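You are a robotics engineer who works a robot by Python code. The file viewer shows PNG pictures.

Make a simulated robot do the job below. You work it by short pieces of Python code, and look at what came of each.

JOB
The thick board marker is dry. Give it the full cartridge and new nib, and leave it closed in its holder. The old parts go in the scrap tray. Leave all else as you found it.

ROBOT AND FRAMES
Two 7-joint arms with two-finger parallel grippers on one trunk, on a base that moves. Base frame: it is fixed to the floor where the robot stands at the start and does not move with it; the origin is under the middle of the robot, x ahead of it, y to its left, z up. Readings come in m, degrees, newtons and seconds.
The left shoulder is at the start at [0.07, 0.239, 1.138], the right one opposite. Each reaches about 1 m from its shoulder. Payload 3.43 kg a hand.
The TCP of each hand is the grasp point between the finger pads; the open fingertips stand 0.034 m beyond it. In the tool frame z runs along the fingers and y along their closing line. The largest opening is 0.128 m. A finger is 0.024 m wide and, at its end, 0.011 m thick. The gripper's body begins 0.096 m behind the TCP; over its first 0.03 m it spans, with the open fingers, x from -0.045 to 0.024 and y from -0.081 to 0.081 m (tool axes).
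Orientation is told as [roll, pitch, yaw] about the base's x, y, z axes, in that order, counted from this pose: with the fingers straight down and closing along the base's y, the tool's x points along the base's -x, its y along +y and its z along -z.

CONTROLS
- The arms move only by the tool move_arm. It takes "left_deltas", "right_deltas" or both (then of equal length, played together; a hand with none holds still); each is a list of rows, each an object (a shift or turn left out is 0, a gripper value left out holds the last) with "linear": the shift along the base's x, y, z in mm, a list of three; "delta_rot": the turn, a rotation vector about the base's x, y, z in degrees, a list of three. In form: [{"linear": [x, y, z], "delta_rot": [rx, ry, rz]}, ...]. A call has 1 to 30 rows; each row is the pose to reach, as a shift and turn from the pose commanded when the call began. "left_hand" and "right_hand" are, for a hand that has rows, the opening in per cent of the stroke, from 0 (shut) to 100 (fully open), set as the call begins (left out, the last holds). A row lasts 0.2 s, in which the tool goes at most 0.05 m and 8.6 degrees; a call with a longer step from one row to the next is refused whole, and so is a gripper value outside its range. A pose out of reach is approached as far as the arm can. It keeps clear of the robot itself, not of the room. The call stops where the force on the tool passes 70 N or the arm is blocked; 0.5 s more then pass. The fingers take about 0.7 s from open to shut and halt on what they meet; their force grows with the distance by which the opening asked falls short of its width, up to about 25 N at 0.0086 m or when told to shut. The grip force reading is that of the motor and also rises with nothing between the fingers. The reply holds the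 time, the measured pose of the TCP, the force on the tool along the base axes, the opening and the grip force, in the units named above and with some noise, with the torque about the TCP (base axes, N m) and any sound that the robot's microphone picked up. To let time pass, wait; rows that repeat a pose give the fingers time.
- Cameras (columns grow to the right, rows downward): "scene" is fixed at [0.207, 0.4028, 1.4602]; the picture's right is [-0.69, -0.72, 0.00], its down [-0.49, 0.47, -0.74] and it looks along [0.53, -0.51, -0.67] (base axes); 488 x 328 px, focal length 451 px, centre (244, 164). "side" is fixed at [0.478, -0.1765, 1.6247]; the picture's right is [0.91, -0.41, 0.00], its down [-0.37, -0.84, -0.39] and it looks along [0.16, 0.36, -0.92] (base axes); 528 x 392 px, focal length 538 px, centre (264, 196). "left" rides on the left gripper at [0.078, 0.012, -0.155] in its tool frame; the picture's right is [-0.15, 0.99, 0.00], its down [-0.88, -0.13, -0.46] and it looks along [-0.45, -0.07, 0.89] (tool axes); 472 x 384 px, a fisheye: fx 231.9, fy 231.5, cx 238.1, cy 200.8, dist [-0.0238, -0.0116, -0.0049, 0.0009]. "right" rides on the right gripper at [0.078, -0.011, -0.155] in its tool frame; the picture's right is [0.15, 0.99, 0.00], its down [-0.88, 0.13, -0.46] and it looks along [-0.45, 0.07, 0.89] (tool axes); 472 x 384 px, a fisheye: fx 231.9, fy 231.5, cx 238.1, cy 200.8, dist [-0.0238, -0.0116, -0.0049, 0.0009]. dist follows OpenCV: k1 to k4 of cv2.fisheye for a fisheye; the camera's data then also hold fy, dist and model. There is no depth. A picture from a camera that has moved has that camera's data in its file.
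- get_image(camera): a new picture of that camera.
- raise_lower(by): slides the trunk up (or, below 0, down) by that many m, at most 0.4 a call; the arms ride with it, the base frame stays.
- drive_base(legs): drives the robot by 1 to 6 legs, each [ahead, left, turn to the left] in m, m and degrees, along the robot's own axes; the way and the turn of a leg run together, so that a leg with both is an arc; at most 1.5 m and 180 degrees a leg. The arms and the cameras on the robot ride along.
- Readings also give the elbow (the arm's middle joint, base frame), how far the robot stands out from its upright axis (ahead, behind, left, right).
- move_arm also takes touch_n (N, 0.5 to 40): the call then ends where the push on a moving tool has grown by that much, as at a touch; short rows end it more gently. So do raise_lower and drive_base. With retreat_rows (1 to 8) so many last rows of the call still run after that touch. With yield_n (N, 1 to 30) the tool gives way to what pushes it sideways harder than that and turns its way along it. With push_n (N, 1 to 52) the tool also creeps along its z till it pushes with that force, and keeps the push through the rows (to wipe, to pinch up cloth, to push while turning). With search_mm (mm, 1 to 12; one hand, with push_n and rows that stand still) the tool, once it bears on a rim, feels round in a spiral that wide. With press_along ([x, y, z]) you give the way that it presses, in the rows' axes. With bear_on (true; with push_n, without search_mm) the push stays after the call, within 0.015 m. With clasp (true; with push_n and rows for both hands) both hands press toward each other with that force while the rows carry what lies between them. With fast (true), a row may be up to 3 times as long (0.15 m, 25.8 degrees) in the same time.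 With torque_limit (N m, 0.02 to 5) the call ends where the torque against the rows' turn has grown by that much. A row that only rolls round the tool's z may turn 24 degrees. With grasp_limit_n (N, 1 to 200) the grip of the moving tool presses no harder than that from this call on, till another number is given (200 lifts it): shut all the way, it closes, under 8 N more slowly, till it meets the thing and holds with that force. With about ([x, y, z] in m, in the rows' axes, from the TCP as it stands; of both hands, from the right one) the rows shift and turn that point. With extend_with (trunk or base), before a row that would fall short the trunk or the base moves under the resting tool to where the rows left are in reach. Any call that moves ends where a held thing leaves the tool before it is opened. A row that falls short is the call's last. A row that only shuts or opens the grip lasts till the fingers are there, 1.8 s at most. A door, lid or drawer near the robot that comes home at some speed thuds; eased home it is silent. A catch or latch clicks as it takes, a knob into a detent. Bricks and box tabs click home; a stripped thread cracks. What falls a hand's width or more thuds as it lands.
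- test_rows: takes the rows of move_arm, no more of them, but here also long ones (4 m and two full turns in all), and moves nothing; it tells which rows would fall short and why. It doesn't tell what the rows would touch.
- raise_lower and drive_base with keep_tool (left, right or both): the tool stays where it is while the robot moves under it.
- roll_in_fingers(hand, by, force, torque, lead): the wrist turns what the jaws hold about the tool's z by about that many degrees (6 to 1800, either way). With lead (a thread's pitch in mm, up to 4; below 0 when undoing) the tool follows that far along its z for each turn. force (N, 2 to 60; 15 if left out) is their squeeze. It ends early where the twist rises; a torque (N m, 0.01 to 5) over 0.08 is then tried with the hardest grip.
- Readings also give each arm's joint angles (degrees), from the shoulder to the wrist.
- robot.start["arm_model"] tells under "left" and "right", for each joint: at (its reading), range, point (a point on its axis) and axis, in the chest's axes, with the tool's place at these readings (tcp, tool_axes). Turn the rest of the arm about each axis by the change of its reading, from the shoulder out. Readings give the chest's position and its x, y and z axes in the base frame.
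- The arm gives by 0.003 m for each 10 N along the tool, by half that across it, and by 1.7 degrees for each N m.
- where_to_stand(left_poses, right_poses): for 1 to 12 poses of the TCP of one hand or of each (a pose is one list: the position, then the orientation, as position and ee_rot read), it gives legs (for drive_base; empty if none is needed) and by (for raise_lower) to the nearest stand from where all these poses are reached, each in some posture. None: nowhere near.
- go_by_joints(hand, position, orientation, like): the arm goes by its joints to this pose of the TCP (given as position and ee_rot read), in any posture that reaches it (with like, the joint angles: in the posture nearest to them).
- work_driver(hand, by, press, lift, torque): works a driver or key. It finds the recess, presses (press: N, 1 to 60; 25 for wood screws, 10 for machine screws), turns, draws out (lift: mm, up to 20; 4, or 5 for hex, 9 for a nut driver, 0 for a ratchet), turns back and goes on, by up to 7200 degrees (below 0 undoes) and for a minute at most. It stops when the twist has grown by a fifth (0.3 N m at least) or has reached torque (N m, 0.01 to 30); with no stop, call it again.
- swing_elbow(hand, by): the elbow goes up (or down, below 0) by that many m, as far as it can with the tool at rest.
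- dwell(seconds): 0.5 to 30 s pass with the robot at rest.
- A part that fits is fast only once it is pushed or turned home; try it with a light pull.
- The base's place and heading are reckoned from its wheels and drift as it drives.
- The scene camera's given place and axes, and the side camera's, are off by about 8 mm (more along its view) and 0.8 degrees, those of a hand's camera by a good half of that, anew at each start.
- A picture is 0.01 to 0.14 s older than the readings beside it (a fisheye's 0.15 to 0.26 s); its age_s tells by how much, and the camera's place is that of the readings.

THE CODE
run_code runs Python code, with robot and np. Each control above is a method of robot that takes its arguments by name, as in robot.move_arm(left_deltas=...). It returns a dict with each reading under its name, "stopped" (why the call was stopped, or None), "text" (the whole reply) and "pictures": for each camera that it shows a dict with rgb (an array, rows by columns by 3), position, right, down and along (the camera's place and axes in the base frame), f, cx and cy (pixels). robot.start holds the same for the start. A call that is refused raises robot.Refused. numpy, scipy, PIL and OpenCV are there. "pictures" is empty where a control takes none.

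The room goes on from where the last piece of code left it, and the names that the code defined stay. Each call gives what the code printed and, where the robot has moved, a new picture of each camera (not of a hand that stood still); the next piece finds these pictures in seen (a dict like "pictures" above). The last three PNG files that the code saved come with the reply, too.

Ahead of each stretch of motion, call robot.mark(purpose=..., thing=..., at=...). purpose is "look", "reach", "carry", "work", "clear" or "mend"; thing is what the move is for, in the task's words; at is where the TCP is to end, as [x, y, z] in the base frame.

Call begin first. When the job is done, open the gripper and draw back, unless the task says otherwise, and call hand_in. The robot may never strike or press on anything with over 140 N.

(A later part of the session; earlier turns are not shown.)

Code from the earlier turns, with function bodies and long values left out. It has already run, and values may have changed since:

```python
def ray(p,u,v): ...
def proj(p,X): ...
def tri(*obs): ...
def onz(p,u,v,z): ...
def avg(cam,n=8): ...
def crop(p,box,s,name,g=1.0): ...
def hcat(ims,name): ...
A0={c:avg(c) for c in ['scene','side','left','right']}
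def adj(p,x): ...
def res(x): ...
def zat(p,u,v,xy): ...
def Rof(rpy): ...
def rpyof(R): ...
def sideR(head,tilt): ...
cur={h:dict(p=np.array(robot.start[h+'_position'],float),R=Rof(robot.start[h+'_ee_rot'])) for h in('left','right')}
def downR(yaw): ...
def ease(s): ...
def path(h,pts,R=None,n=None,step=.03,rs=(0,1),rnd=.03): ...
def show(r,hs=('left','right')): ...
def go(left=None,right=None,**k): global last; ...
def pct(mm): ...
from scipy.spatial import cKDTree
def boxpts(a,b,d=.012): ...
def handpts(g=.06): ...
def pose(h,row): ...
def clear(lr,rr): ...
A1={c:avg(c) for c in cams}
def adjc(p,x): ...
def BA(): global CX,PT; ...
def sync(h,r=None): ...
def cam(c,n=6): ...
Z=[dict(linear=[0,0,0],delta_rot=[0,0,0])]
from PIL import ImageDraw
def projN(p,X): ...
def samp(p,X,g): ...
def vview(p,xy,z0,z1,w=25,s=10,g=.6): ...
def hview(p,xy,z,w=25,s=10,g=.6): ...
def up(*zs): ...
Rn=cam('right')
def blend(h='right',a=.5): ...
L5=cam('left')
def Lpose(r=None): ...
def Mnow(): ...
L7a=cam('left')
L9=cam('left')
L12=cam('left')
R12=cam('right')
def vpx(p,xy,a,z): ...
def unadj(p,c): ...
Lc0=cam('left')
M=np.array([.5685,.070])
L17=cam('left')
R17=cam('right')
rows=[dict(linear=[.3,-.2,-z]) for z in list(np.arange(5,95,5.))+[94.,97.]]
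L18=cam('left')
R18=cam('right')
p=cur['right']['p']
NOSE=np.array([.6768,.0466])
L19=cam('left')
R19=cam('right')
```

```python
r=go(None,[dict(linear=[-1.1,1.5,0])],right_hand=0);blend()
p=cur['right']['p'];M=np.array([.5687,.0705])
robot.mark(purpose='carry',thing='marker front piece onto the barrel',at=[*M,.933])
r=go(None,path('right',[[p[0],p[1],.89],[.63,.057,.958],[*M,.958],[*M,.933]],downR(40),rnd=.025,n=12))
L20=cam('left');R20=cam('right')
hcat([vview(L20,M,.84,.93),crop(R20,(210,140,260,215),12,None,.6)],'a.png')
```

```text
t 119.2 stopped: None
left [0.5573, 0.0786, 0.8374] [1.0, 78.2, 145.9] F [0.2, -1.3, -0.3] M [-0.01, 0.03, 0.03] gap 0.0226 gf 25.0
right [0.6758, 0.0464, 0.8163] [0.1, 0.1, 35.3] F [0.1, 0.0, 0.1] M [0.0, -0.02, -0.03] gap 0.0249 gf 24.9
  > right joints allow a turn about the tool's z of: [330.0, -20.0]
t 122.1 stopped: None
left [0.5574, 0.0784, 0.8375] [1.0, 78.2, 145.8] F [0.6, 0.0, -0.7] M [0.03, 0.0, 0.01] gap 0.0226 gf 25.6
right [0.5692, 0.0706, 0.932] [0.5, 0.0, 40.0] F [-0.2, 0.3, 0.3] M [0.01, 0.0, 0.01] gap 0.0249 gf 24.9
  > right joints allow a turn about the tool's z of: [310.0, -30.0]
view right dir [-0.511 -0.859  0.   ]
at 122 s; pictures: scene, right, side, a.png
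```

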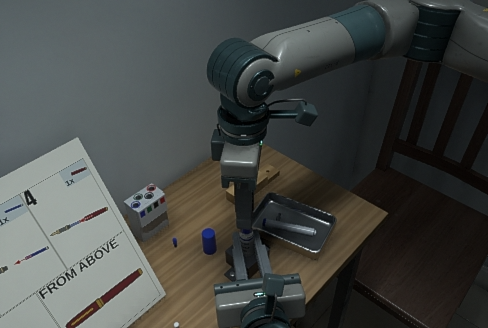

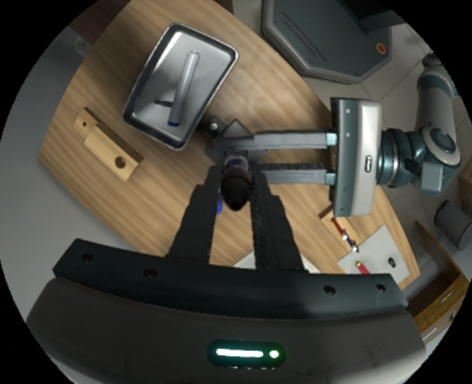

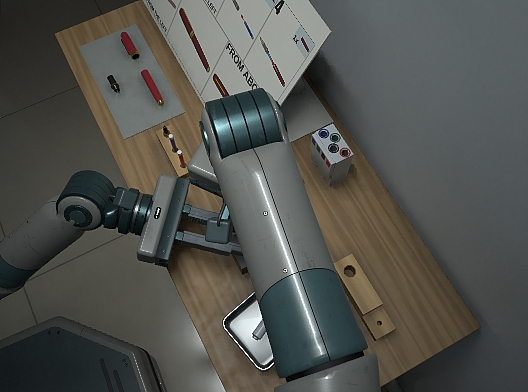

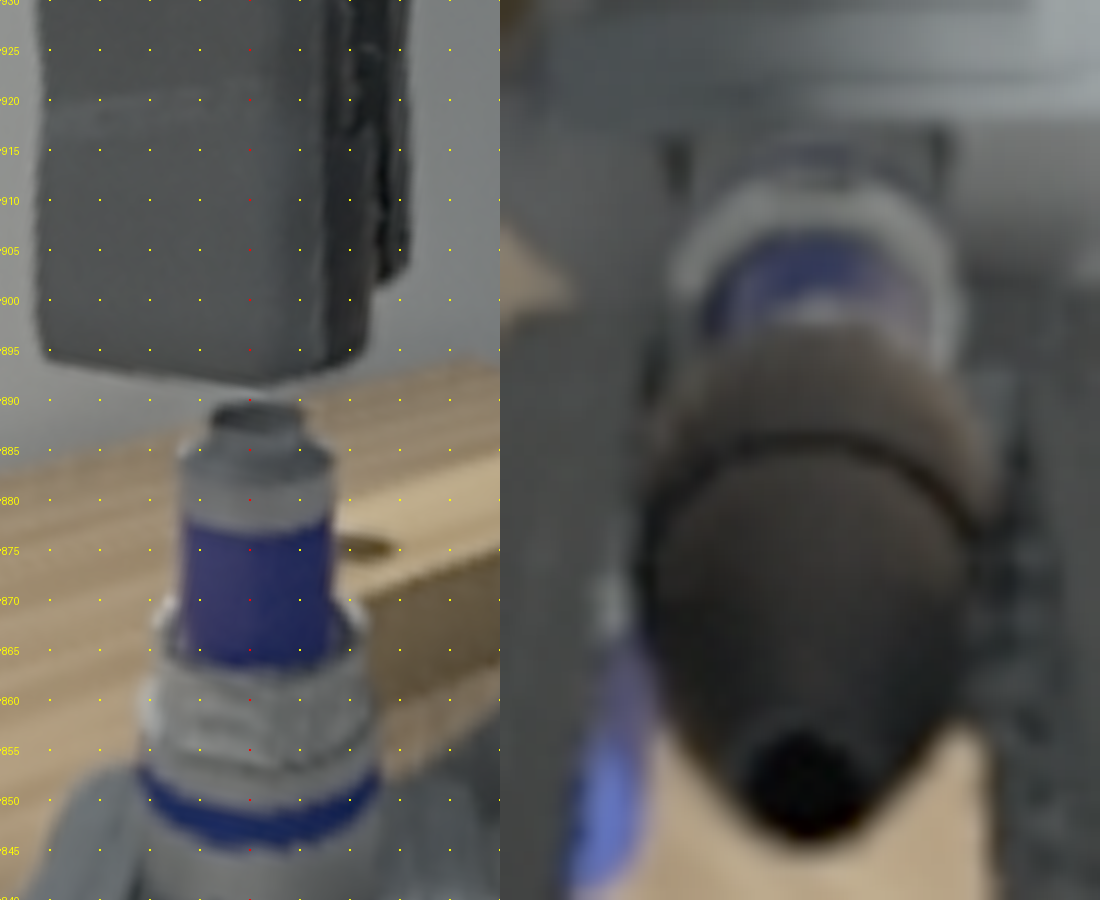

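```python
rows=[dict(linear=[-.6,-1.1,-z],delta_rot=[-.3,0,0]) for z in (5,10,15,20,24,28,31,34,37)]
r=go(None,rows,touch_n=4)
L21=cam('left');R21=cam('right')
hcat([crop(L9,(205,100,275,200),7,None,.45),crop(L21,(205,100,275,200),7,None,.45),crop(R21,(210,140,260,215),10,None,.6)],'a.png')
```

```text
t 124.5 stopped: stopped in row 9 (right hand): the force on the tool changed by as much as was asked; the commanded pose now lies on the row's line, as far along as the tool got
left [0.5576, 0.0783, 0.8371] [0.9, 78.2, 145.8] F [0.9, -1.2, -1.9] M [0.01, 0.02, 0.0] gap 0.0226 gf 25.4
right [0.5695, 0.0693, 0.9029] [0.2, 0.1, 39.9] F [-0.1, -0.3, 0.9] M [0.05, 0.05, -0.03] gap 0.0249 gf 25.0
  > right joints allow a turn about the tool's z of: [310.0, -30.0]
  > stopped in row 9 (right hand): the force on the tool changed by as much as was asked; the commanded pose now lies on the row's line, as far along as the tool got
at 124 s; pictures: scene, right, side, a.png
```

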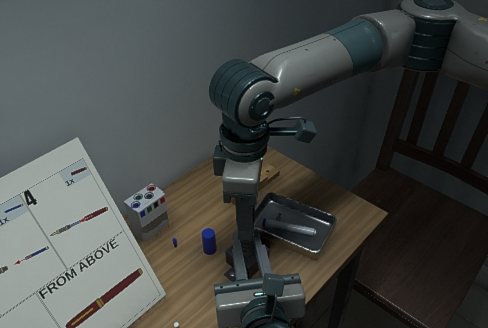

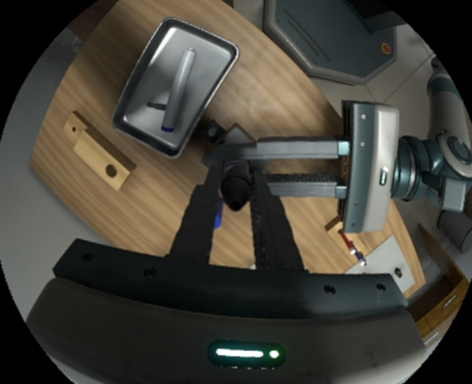

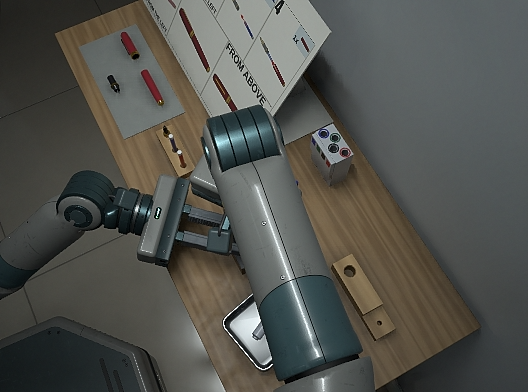

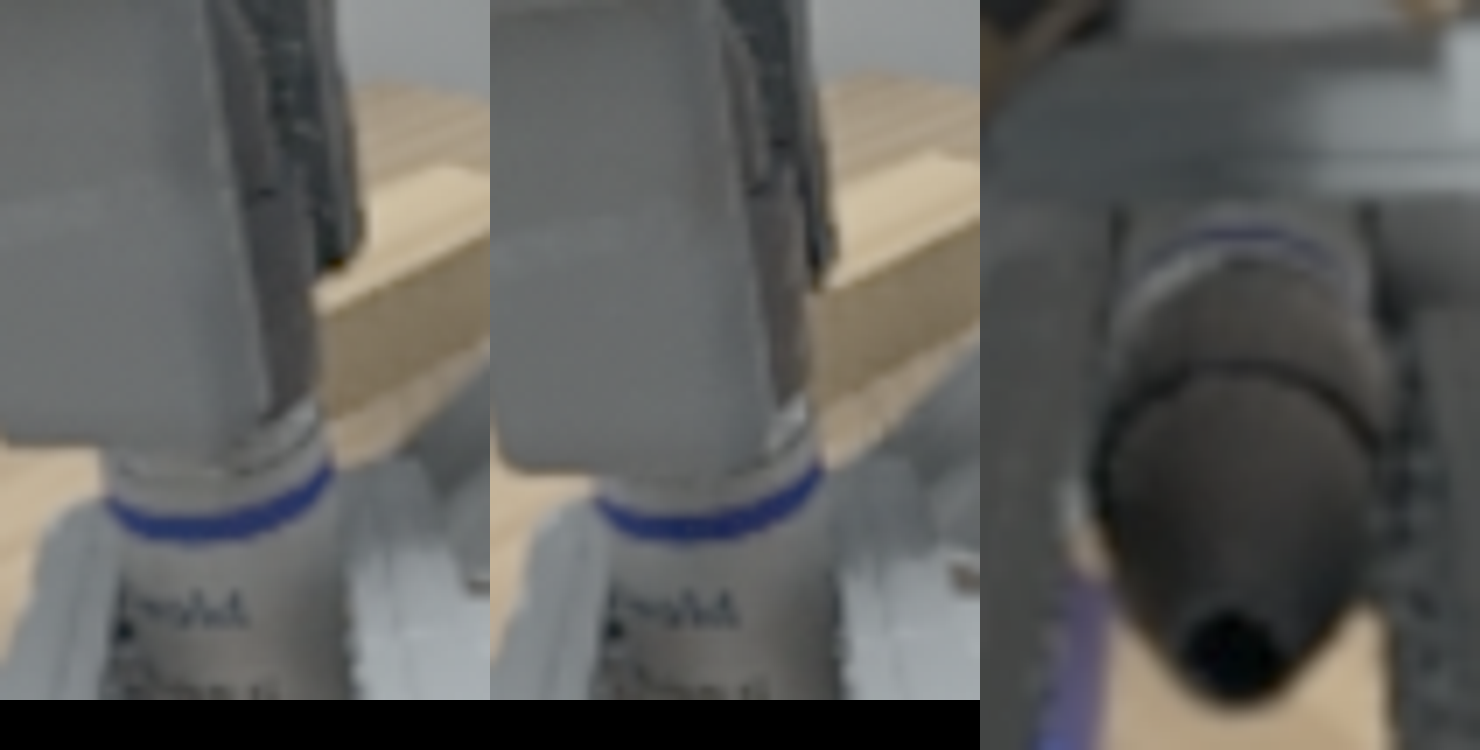

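```python
robot.mark(purpose='work',thing='marker front piece: screw on',at=[*M,.897])
r=robot.roll_in_fingers(hand='right',by=1500,lead=1.8,force=20,torque=.2);last=r;show(r);sync('right')
L22=cam('left');R22=cam('right')
hcat([crop(L7a,(205,80,275,200),7,None,.45),crop(L22,(205,80,275,200),7,None,.45),crop(R22,(210,140,260,215),10,None,.6)],'a.png')
```

```text
t 170.9 stopped: the twist at the wrist rose to the torque asked for
left [0.5584, 0.0781, 0.8367] [1.2, 78.2, 145.9] F [-0.9, -0.9, 0.3] M [-0.01, 0.0, 0.02] gap 0.0226 gf 25.0
right [0.5675, 0.0699, 0.899] [-0.4, -0.3, -95.4] F [0.1, -0.2, -0.7] M [-0.01, 0.0, -0.02] gap 0.0395 gf 0.0
  > fingers rolled: 1093.0
  > strokes: 8
  > stopped: the twist at the wrist rose to the torque asked for
at 171 s; pictures: scene, right, side, a.png
```

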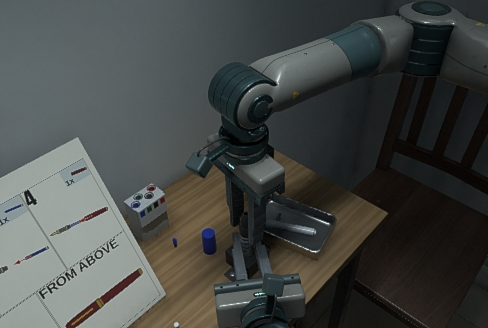

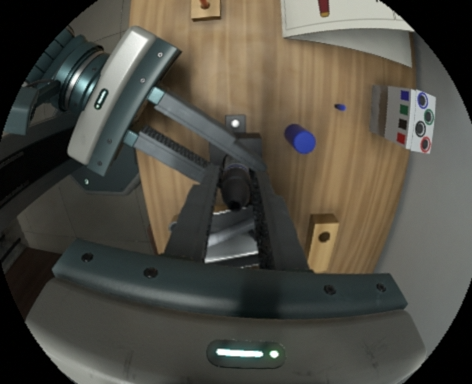

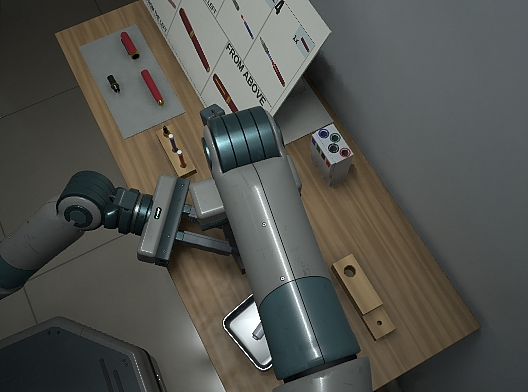

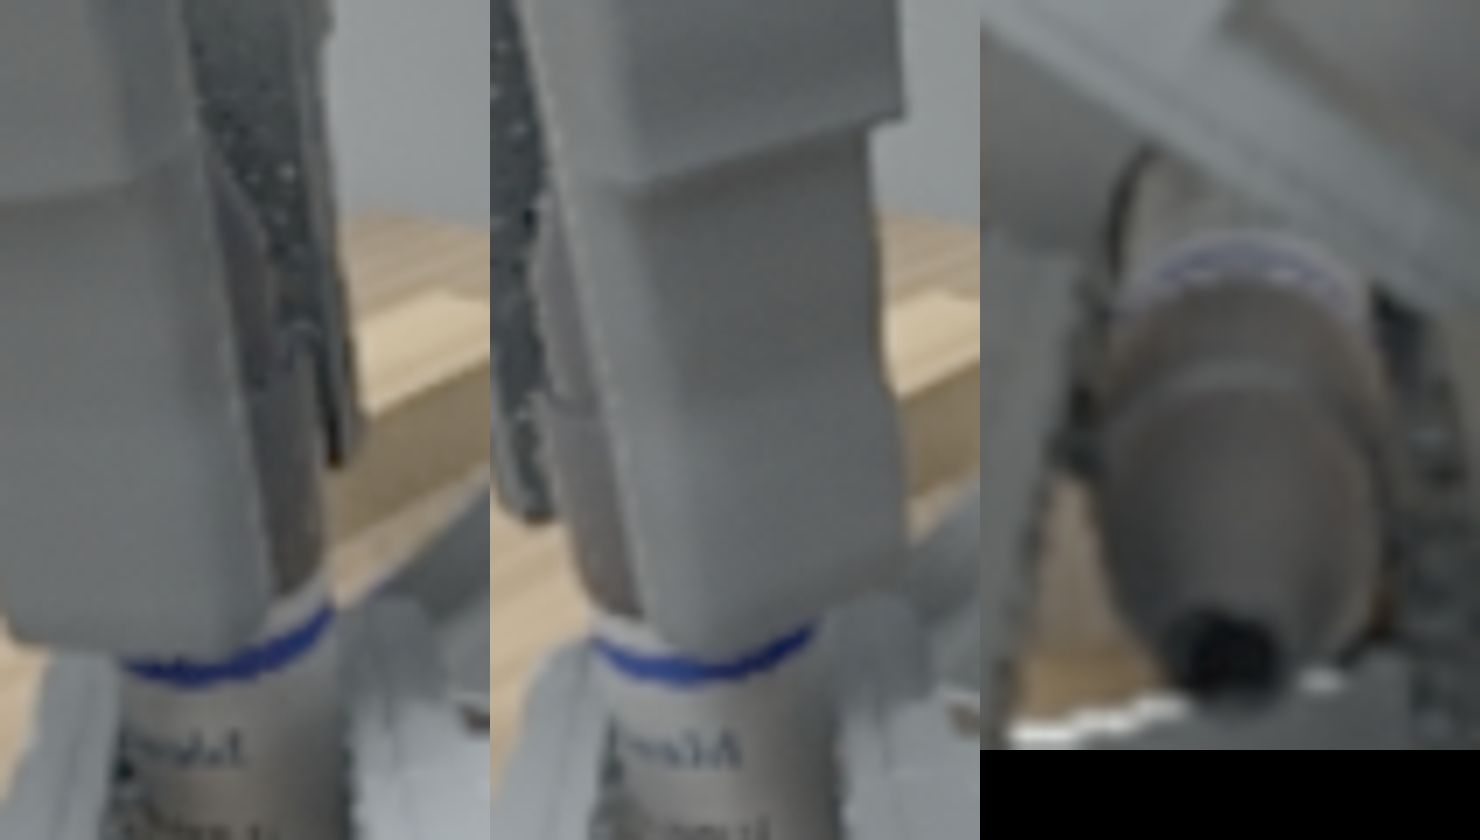

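```python
NB=np.array([.6868,.1447]);p=cur['right']['p']
rows=path('right',[[p[0],p[1],.97],[.63,.11,.965],[*NB,.90],[*NB,.847]],downR(30),rnd=.025,n=25,rs=(.05,.9))
print(robot.test_rows(right_deltas=rows)['text'],clear(None,rows).min(0),rows[-1])
if clear(None,rows)[:,2].min()>.025:
    robot.mark(purpose='reach',thing='new nib',at=[*NB,.827])
    r=go(None,rows)
    L23=cam('left');R23=cam('right',10);S23=cam('scene')
    hcat([vview(L23,NB,.765,.835),hview(R23,NB,.80),crop(R23,(210,140,260,205),12,None,.6)],'a.png')
    hcat([crop(L5,(205,80,275,200),7,None,.5),crop(L23,(205,80,275,200),7,None,.5)],'b.png')
```

```text
every row is in reach [0.013 0.027 0.009 0.813 0.813] {'linear': [119.29999999999995, 74.8, -52.00000000000004], 'delta_rot': [0.6141137289156434, 0.04477279290941234, 125.40009849313775]}
at 171 s; pictures: scene, side
```

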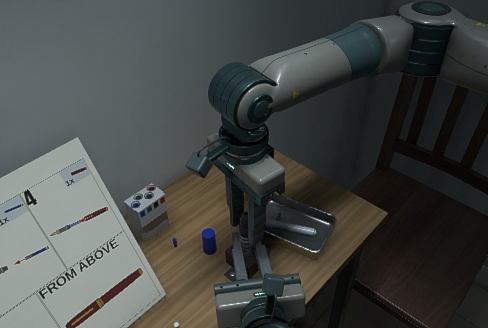

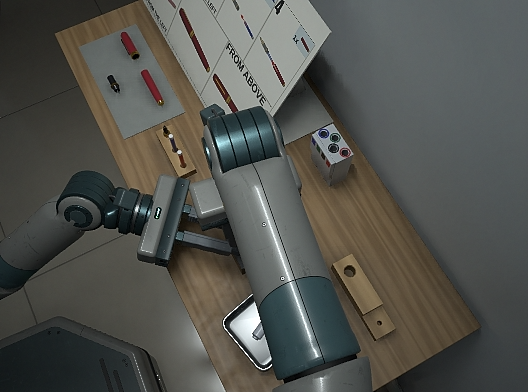

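```python
Sx=adjc(A1['scene'],CX['scene']);Dx=adjc(A0['side'],CX['side']);Lx=adjc(A1['left'],CX['left'])
print('easel top',tri((Sx,79,138),(Dx,331,31),(Lx,141/3,168/3)))
print('box top -x-y',tri((Sx,165.2,194.4),(Dx,331.4,164),(Lx,424/3,371/3)))
print('box top -x+y',tri((Sx,124,201.5),(Dx,333.4,123.8)),tri((Dx,312,134.8),(Lx,318/3,428/3)))
print('box foot',tri((Dx,330.4,185.6),(Lx,472/3,516/3)))
E=tri((Sx,79,138),(Dx,331,31),(Lx,141/3,168/3))[0];E0=PT['easel']
easel=np.array([E0+(E-E0)*t+np.array([-.07,1,0])*y for t in np.linspace(0,1,60) for y in np.linspace(0,.4,40)])
box=boxpts([.732,.12,.777],[.775,.19,.872],.005)
for yaw in (20,30,38):
  for z in (.847,.827):
    H=handpts(.022)@downR(yaw).T+np.r_[NB,z]
    print(yaw,z,cKDTree(easel).query(H)[0].min(),cKDTree(box).query(H)[0].min())
print([round(cKDTree(easel).query(handpts(.04)@pose('right',w)[1].T+pose('right',w)[0])[0].min(),3) for w in rows])
```

```text
easel top (array([0.763 , 0.2304, 1.0431]), [0.0016, 0.0025, 0.0012])
box top -x-y (array([0.7313, 0.1222, 0.8717]), [0.0013, 0.001, 0.0009])
box top -x+y (array([0.7679, 0.1864, 0.8704]), [0.0004, 0.0004]) (array([0.7275, 0.1817, 0.8707]), [0.0005, 0.0005])
box foot (array([0.7424, 0.1223, 0.7805]), [0.0005, 0.0005])
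20 0.847 0.0033178354484964105 0.022258581924407585
20 0.827 0.0031355433471331137 0.02223916077001782
30 0.847 0.011345915561065007 0.01866707255878535
30 0.827 0.0054849401723746334 0.01864391054430622
38 0.847 0.019366954875516686 0.016347652325308982
38 0.827 0.009953883165939006 0.016321199068031606
[np.float64(0.142), np.float64(0.145), np.float64(0.149), np.float64(0.147), np.float64(0.147), np.float64(0.148), np.float64(0.148), np.float64(0.142), np.float64(0.13), np.float64(0.118), np.float64(0.106), np.float64(0.092), np.float64(0.074), np.float64(0.059), np.float64(0.046), np.float64(0.037), np.float64(0.032), np.float64(0.029), np.float64(0.027), np.float64(0.024), np.float64(0.024), np.float64(0.02), np.float64(0.017), np.float64(0.014), np.float64(0.011)]
at 171 s; pictures: none, as the robot has not moved
```

```python
for yaw in (45,50,55,60):
    H=handpts(.022)@downR(yaw).T+np.r_[NB,.827]
    rows=path('right',[[p[0],p[1],.97],[.63,.105,.965],[*NB,.90],[*NB,.827]],downR(yaw),rnd=.025,n=30,rs=(.03,.85))
    print(yaw,cKDTree(easel).query(H)[0].min(),cKDTree(box).query(H)[0].min(),min([cKDTree(easel).query(handpts(.04)@pose('right',w)[1].T+pose('right',w)[0])[0].min() for w in rows]),robot.test_rows(right_deltas=rows)['text'])
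```

```text
45 0.016941462036732732 0.014823097673028607 0.016941462036732732 every row is in reach
50 0.020373732770666352 0.01409996554673979 0.0203737327706664 every row is in reach
55 0.024665810571504406 0.013423632634388062 0.024665810571504406 right hand would fall short: row 24, 25, 26, 27, 28, 29, 30 (row 24: joint 7 at its end (1 is at the shoulder); short by 0.009 m and 4.0 degrees; another posture of the arm reaches the last pose; with extend_with the robot looks for a place from which the rows are in reach)
60 0.027421842167627705 0.013291144508827128 0.027421842167627705 right hand would fall short: row 23, 24, 25, 26, 27, 28, 29, 30 (row 23: joint 7 at its end (1 is at the shoulder); short by 0.006 m and 4.0 degrees; another posture of the arm reaches the last pose; with extend_with the robot looks for a place from which the rows are in reach)
at 171 s; pictures: scene, side
```

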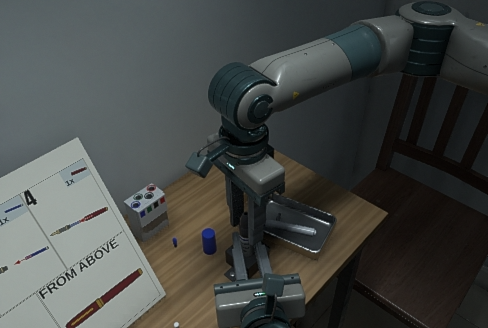

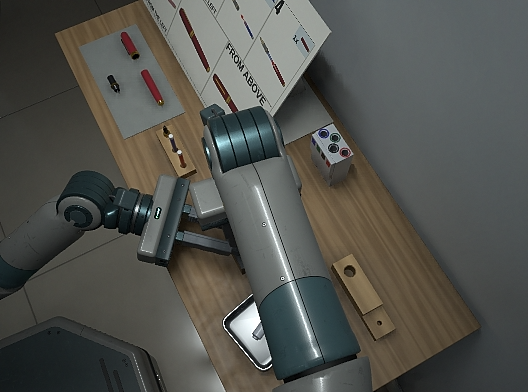

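```python
rows=path('right',[[p[0],p[1],.97],[.63,.105,.965],[*NB,.90],[*NB,.847]],downR(47),rnd=.025,n=27,rs=(.03,.88))
robot.mark(purpose='reach',thing='new nib',at=[*NB,.827])
r=go(None,rows,right_hand=pct(30))
L23=cam('left');R23=cam('right',10);S23=cam('scene')
hcat([vview(L23,NB,.765,.835),hview(R23,NB,.80),crop(R23,(210,140,260,205),12,None,.6)],'a.png')
hcat([crop(L5,(205,80,275,200),7,None,.5),crop(L23,(205,80,275,200),7,None,.5)],'b.png')
crop(L23,(0,0,300,280),3,'c.png',.7)
```

```text
t 176.7 stopped: None
left [0.5584, 0.0781, 0.8367] [1.3, 78.1, 146.0] F [-0.6, -0.9, -0.2] M [-0.01, 0.03, 0.01] gap 0.0226 gf 25.0
right [0.6876, 0.1433, 0.8473] [0.4, 0.3, 46.8] F [0.1, 0.1, 0.3] M [-0.01, -0.02, 0.03] gap 0.0305 gf 0.1
  > right joints allow a turn about the tool's z of: [340.0, 0.0]
view right dir [-0.01 -1.    0.  ]
at 177 s; pictures: scene, right, side, a.png, b.png, c.png
```

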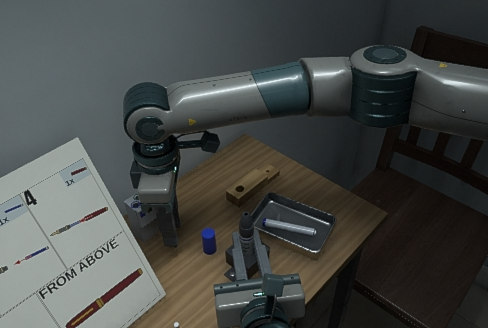

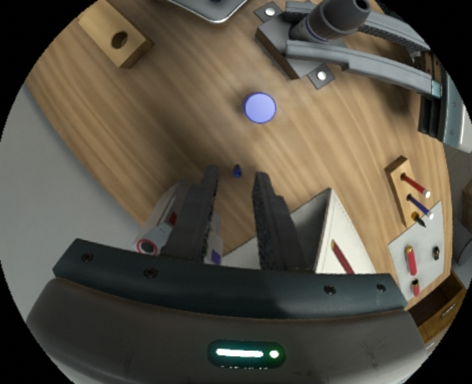

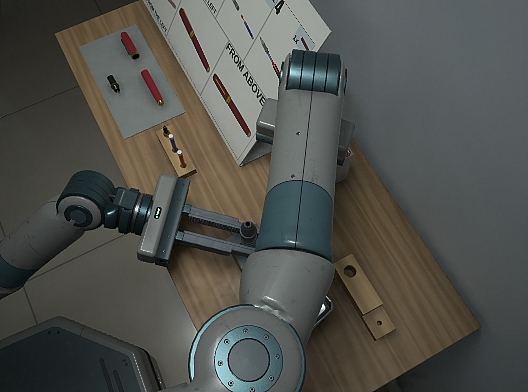

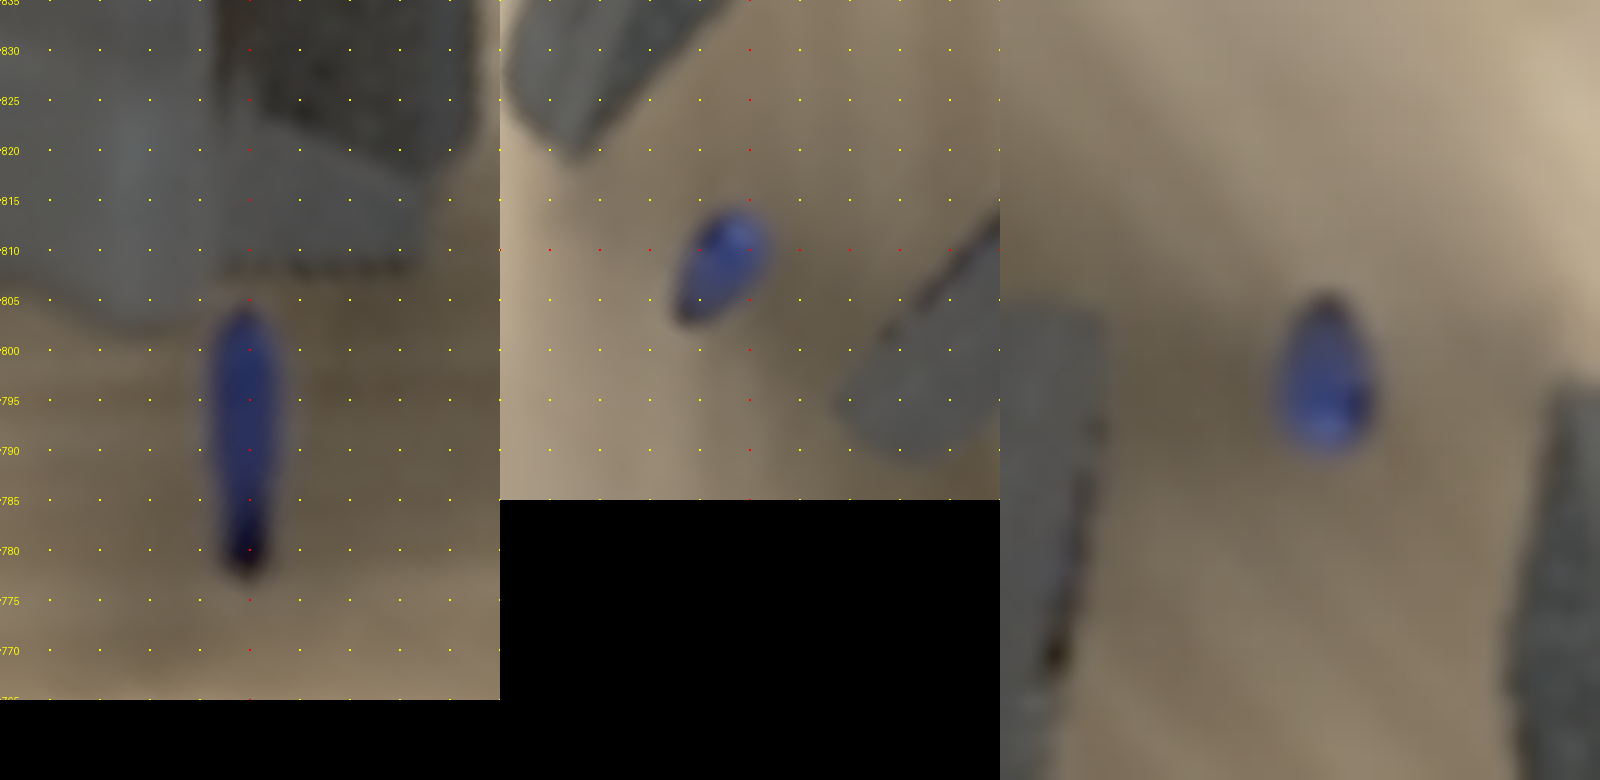

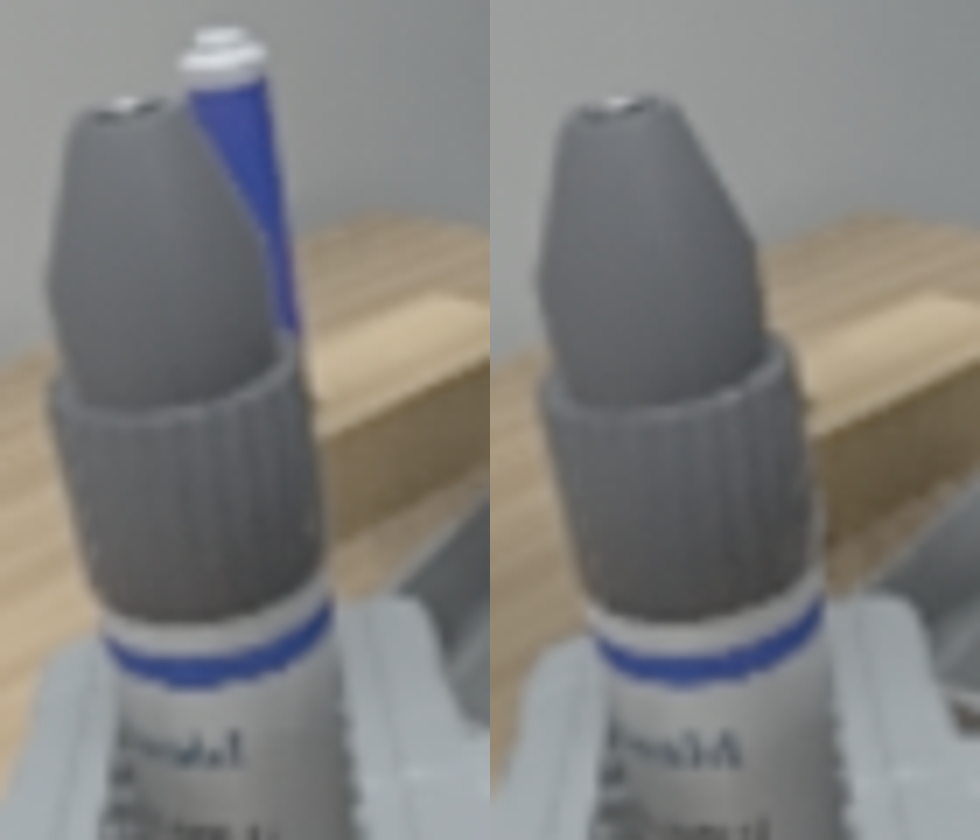

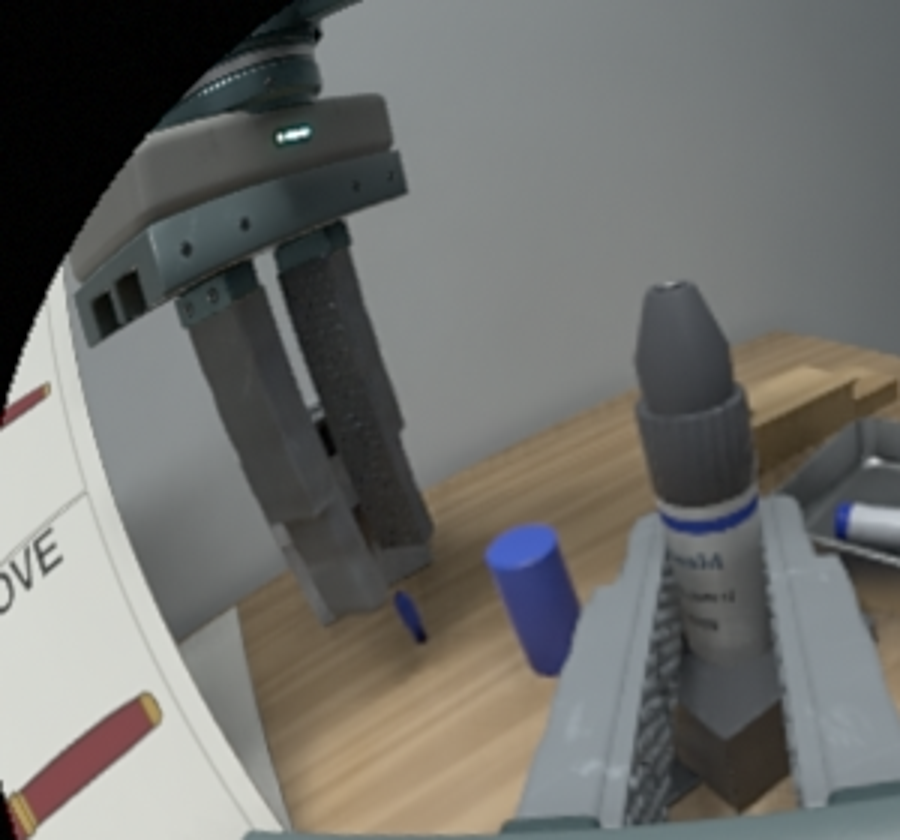

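```python
r=go(None,[dict(linear=[-1.6*f,.2*f,-20.5*f],delta_rot=[-.3*f,-.2*f,0]) for f in(.3,.7,1)],right_hand=pct(17))
L24=cam('left',10);R24=cam('right',10)
def tips(im,p,xy,z1,w=25,s=10):
    D=ImageDraw.Draw(im);d=np.array(xy)[:2]-p['position'][:2];d/=np.linalg.norm(d);n=np.r_[d,0];e=np.array([d[1],-d[0],0])
    for sx in(1,-1):
      for sy in(1,-1):
        for t in(0,.011):
            X=np.array(last['right_position'])+Rof(last['right_ee_rot'])@[sx*.0115,sy*(last['right_finger_gap']/2+t),.034]
            o=p['position'];X=o+(X-o)*((np.r_[xy[:2],0]-o)@n)/((X-o)@n);x=((X-np.r_[xy[:2],0])@e*1000+w)*s;y=(z1-X[2])*1000*s
            D.ellipse([x-3,y-3,x+3,y+3],outline='lime')
    return im
hcat([tips(vview(L24,NB,.765,.835),L24,NB,.835),crop(R24,(215,155,255,205),14,None,.6),crop(Rn,(215,155,255,205),14,None,.5)],'a.png')
```

```text
t 177.9 stopped: None
left [0.5584, 0.0781, 0.8367] [1.3, 78.1, 146.0] F [0.0, -1.3, -0.2] M [-0.03, -0.02, 0.01] gap 0.0226 gf 25.1
right [0.6861, 0.1464, 0.8253] [-0.1, 0.4, 47.4] F [-0.1, 0.6, -0.5] M [0.01, -0.01, -0.01] gap 0.0176 gf 0.0
  > right joints allow a turn about the tool's z of: [340.0, 0.0]
view right dir [-0.01 -1.    0.  ]
at 178 s; pictures: scene, right, side, a.png
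```

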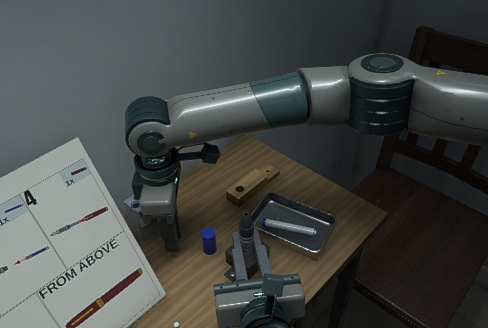

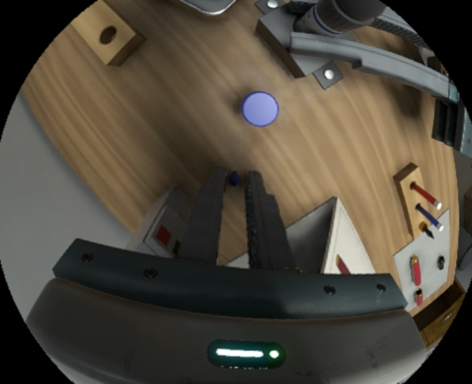

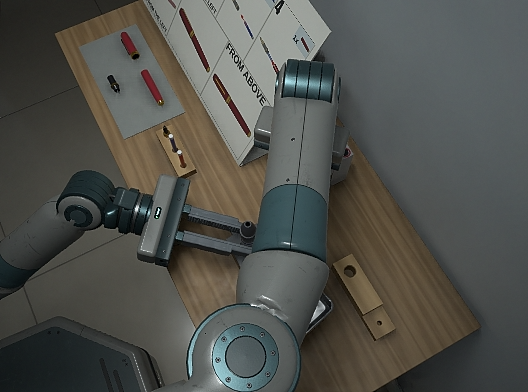

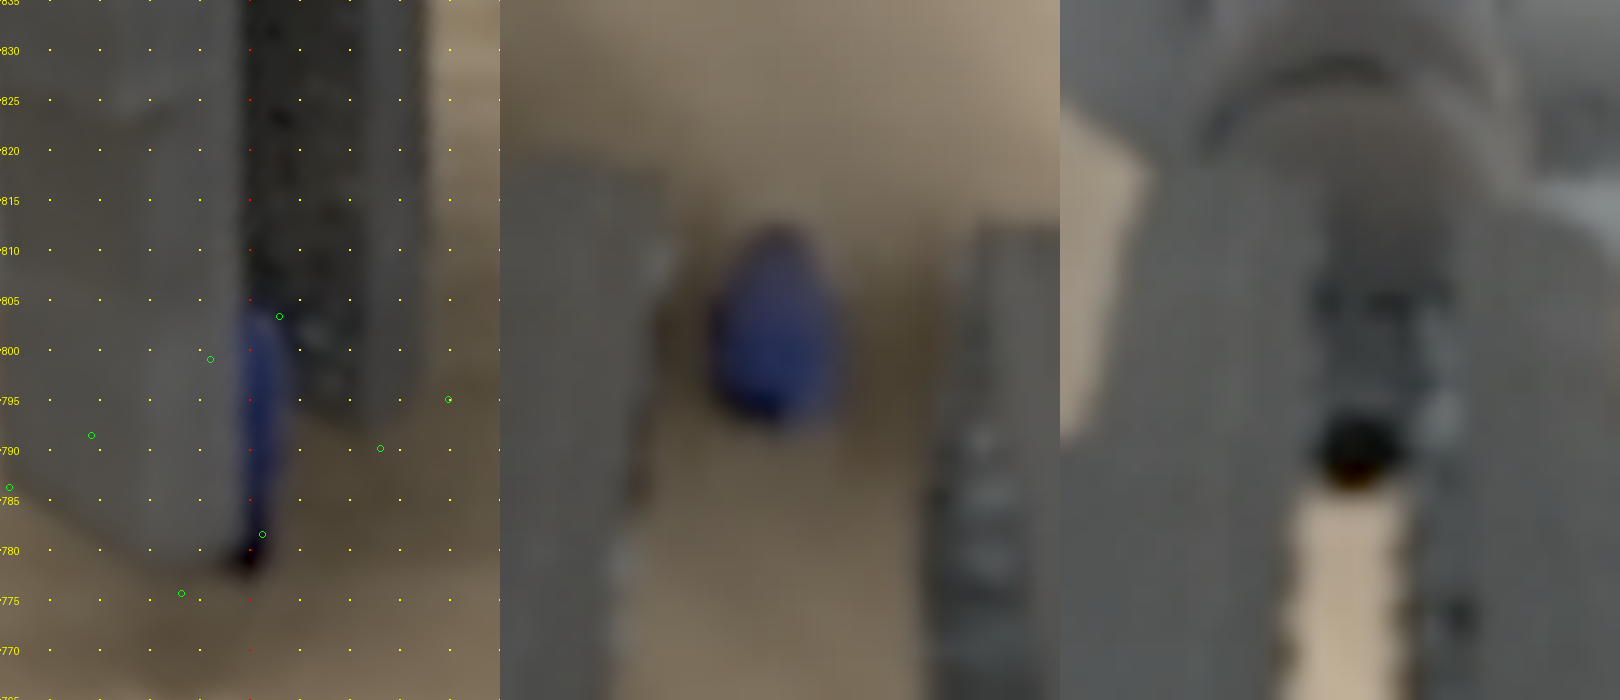

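```python
r=go(None,[dict(linear=[-.1,-1.6,-.4])],right_hand=0,grasp_limit_n=5)
L25=cam('left',10);R25=cam('right',10)
hcat([tips(vview(L25,NB,.765,.835),L25,NB,.835),crop(R25,(215,155,255,205),14,None,.5),crop(Rn,(215,155,255,205),14,None,.5)],'a.png')
```

```text
t 179.0 stopped: None
left [0.5584, 0.0781, 0.8367] [1.3, 78.1, 146.0] F [-0.4, -1.7, 0.3] M [-0.03, 0.03, -0.02] gap 0.0226 gf 25.2
right [0.687, 0.1441, 0.8246] [-0.1, 0.5, 47.4] F [-0.3, -1.3, -0.7] M [-0.02, 0.01, -0.04] gap 0.0067 gf 20.1
  > right joints allow a turn about the tool's z of: [340.0, 0.0]
view right dir [-0.01 -1.    0.  ]
at 179 s; pictures: scene, right, side, a.png
```

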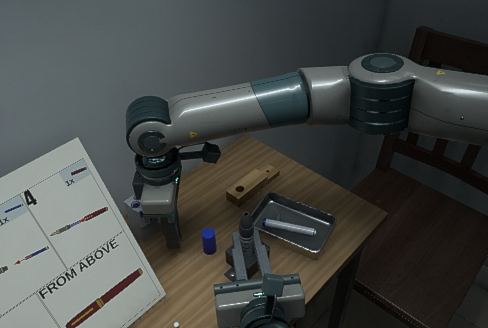

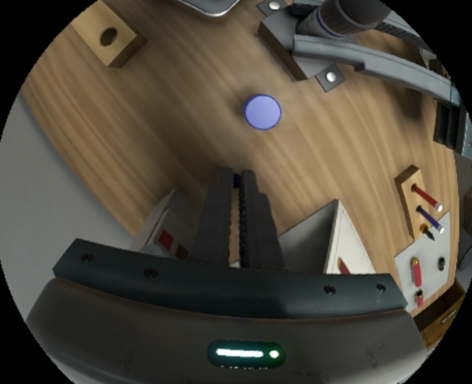

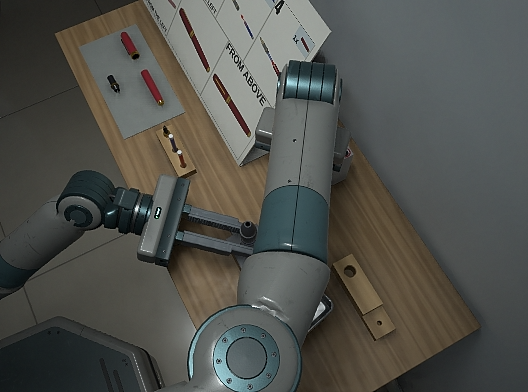

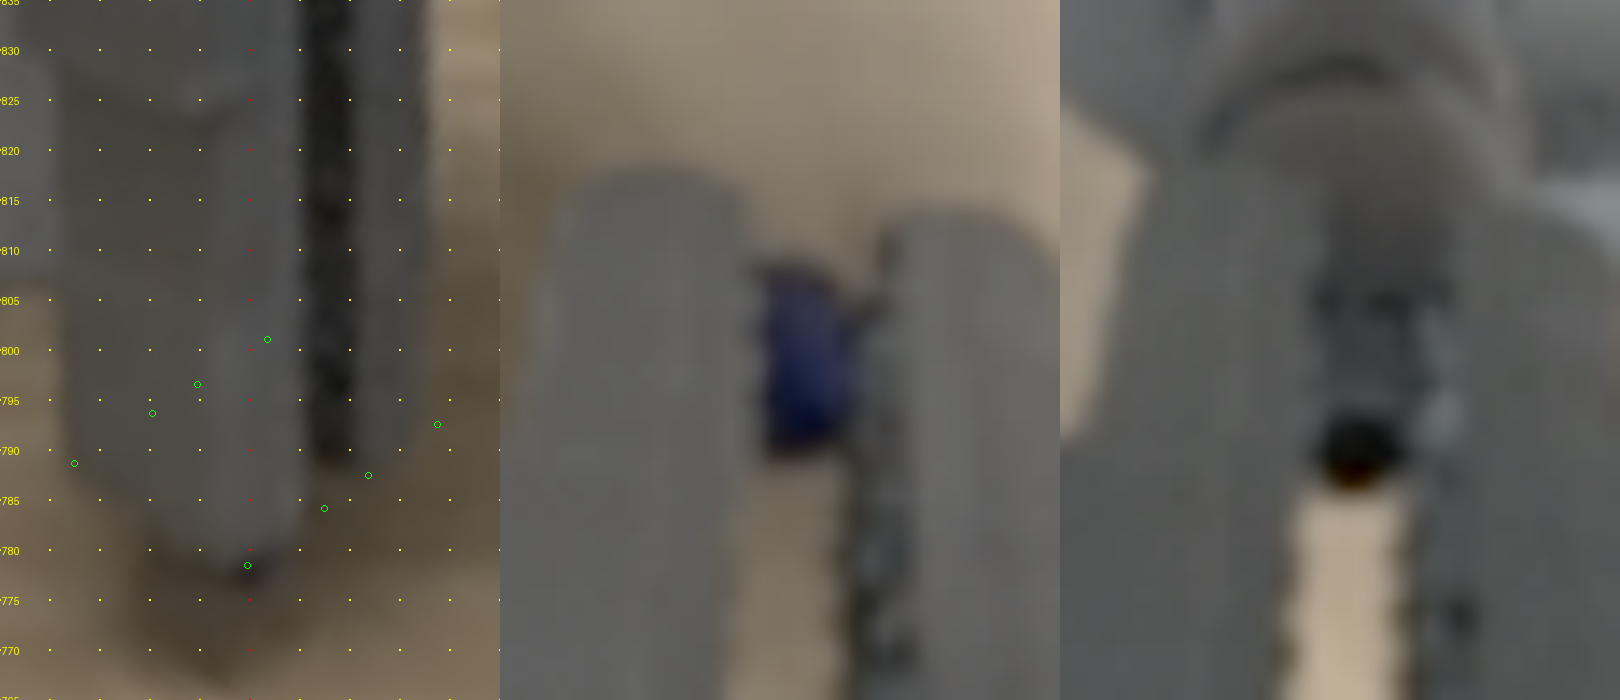

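```python
blend();p=cur['right']['p'];M=np.array([.5690,.0704])
robot.mark(purpose='carry',thing='new nib to the marker',at=[*M,.961])
r=go(None,path('right',[[p[0]-.002,p[1]-.001,.895],[.62,.103,.98],[*M,.98],[*M,.961]],downR(47),rnd=.03,n=13),grasp_limit_n=200)
L26=cam('left',10);R26=cam('right',10)
hcat([vview(L26,M,.89,.94,w=15,s=18),crop(R26,(215,150,255,205),16,None,.5)],'a.png')
```

```text
t 182.0 stopped: None
left [0.5585, 0.078, 0.8367] [1.1, 78.2, 145.9] F [0.2, -0.6, -0.2] M [0.02, -0.02, -0.02] gap 0.0226 gf 25.0
right [0.5697, 0.0708, 0.9606] [0.2, 0.2, 47.4] F [0.0, -0.3, -1.1] M [0.02, 0.02, -0.01] gap 0.0067 gf 19.9
  > right joints allow a turn about the tool's z of: [350.0, -20.0]
view right dir [-0.527 -0.85   0.   ]
at 182 s; pictures: scene, right, side, a.png
```

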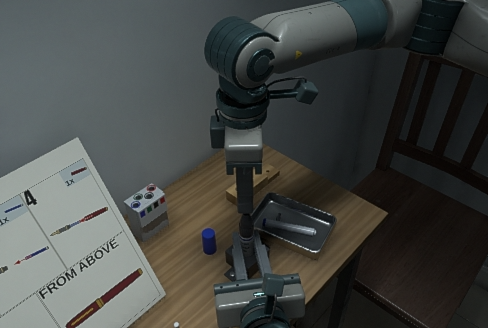

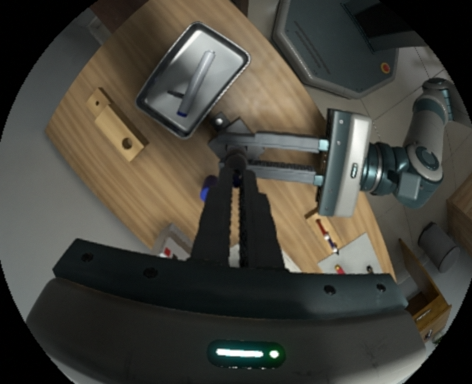

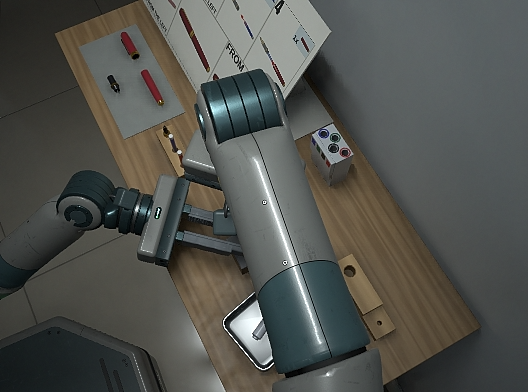

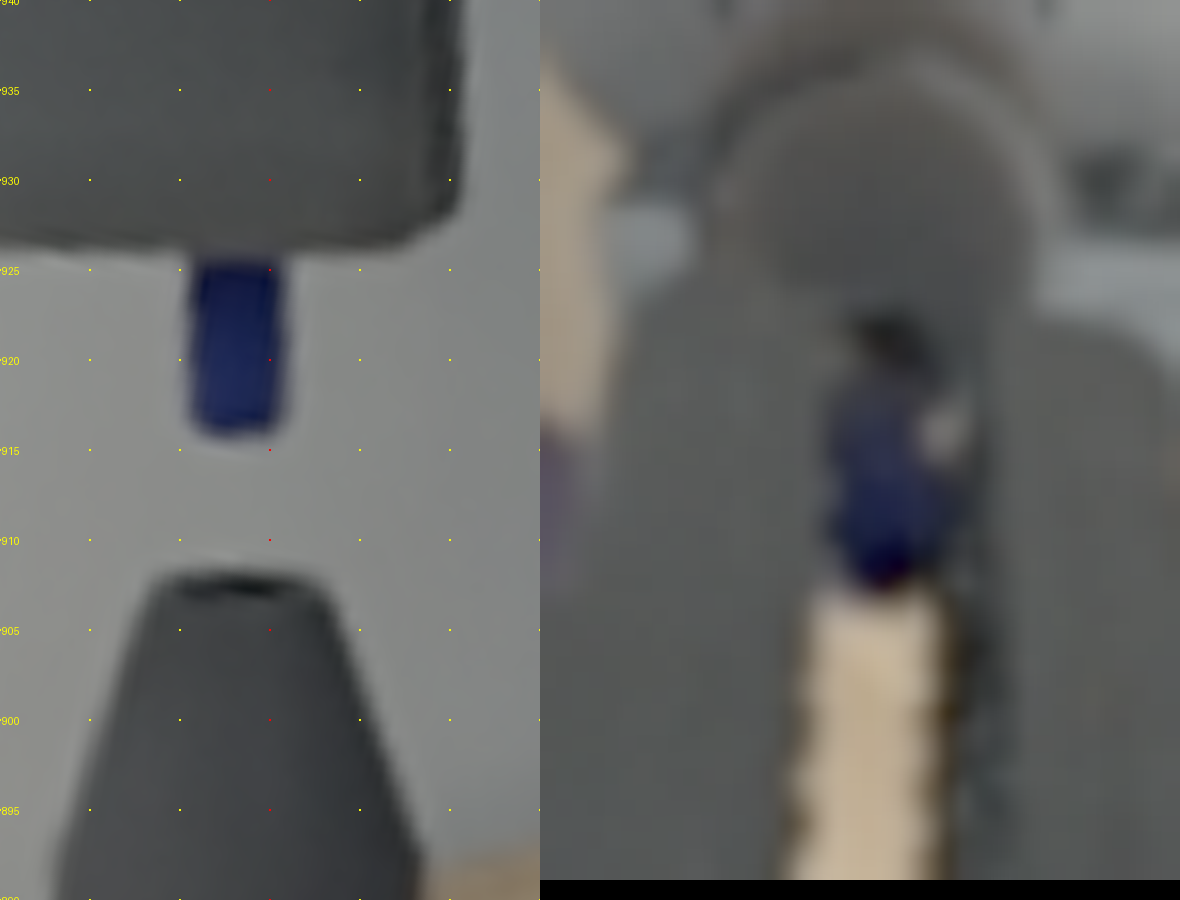

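```python
robot.mark(purpose='work',thing='new nib: push in',at=[*M,.941])
r=go(None,up(-4,-7,-10,-13,-16,-19,-22),touch_n=4)
L27=cam('left',10);R27=cam('right',10)
hcat([vview(L27,M,.89,.94,w=15,s=16),crop(R27,(215,150,255,205),14,None,.5),crop(Rn,(215,150,255,205),14,None,.5)],'a.png')
```

```text
t 183.8 stopped: stopped in row 7 (right hand): the force on the tool changed by as much as was asked; the commanded pose now lies on the row's line, as far along as the tool got
left [0.5586, 0.0779, 0.8369] [0.9, 78.3, 145.6] F [-0.1, -0.7, 1.3] M [0.04, 0.0, 0.0] gap 0.0226 gf 24.5
right [0.5706, 0.0725, 0.9466] [0.2, 0.2, 47.4] F [0.6, 0.8, -1.2] M [0.03, -0.02, 0.04] gap 0.0067 gf 19.8
  > right joints allow a turn about the tool's z of: [350.0, -20.0]
  > stopped in row 7 (right hand): the force on the tool changed by as much as was asked; the commanded pose now lies on the row's line, as far along as the tool got
view right dir [-0.527 -0.85   0.   ]
at 184 s; pictures: scene, right, side, a.png
```

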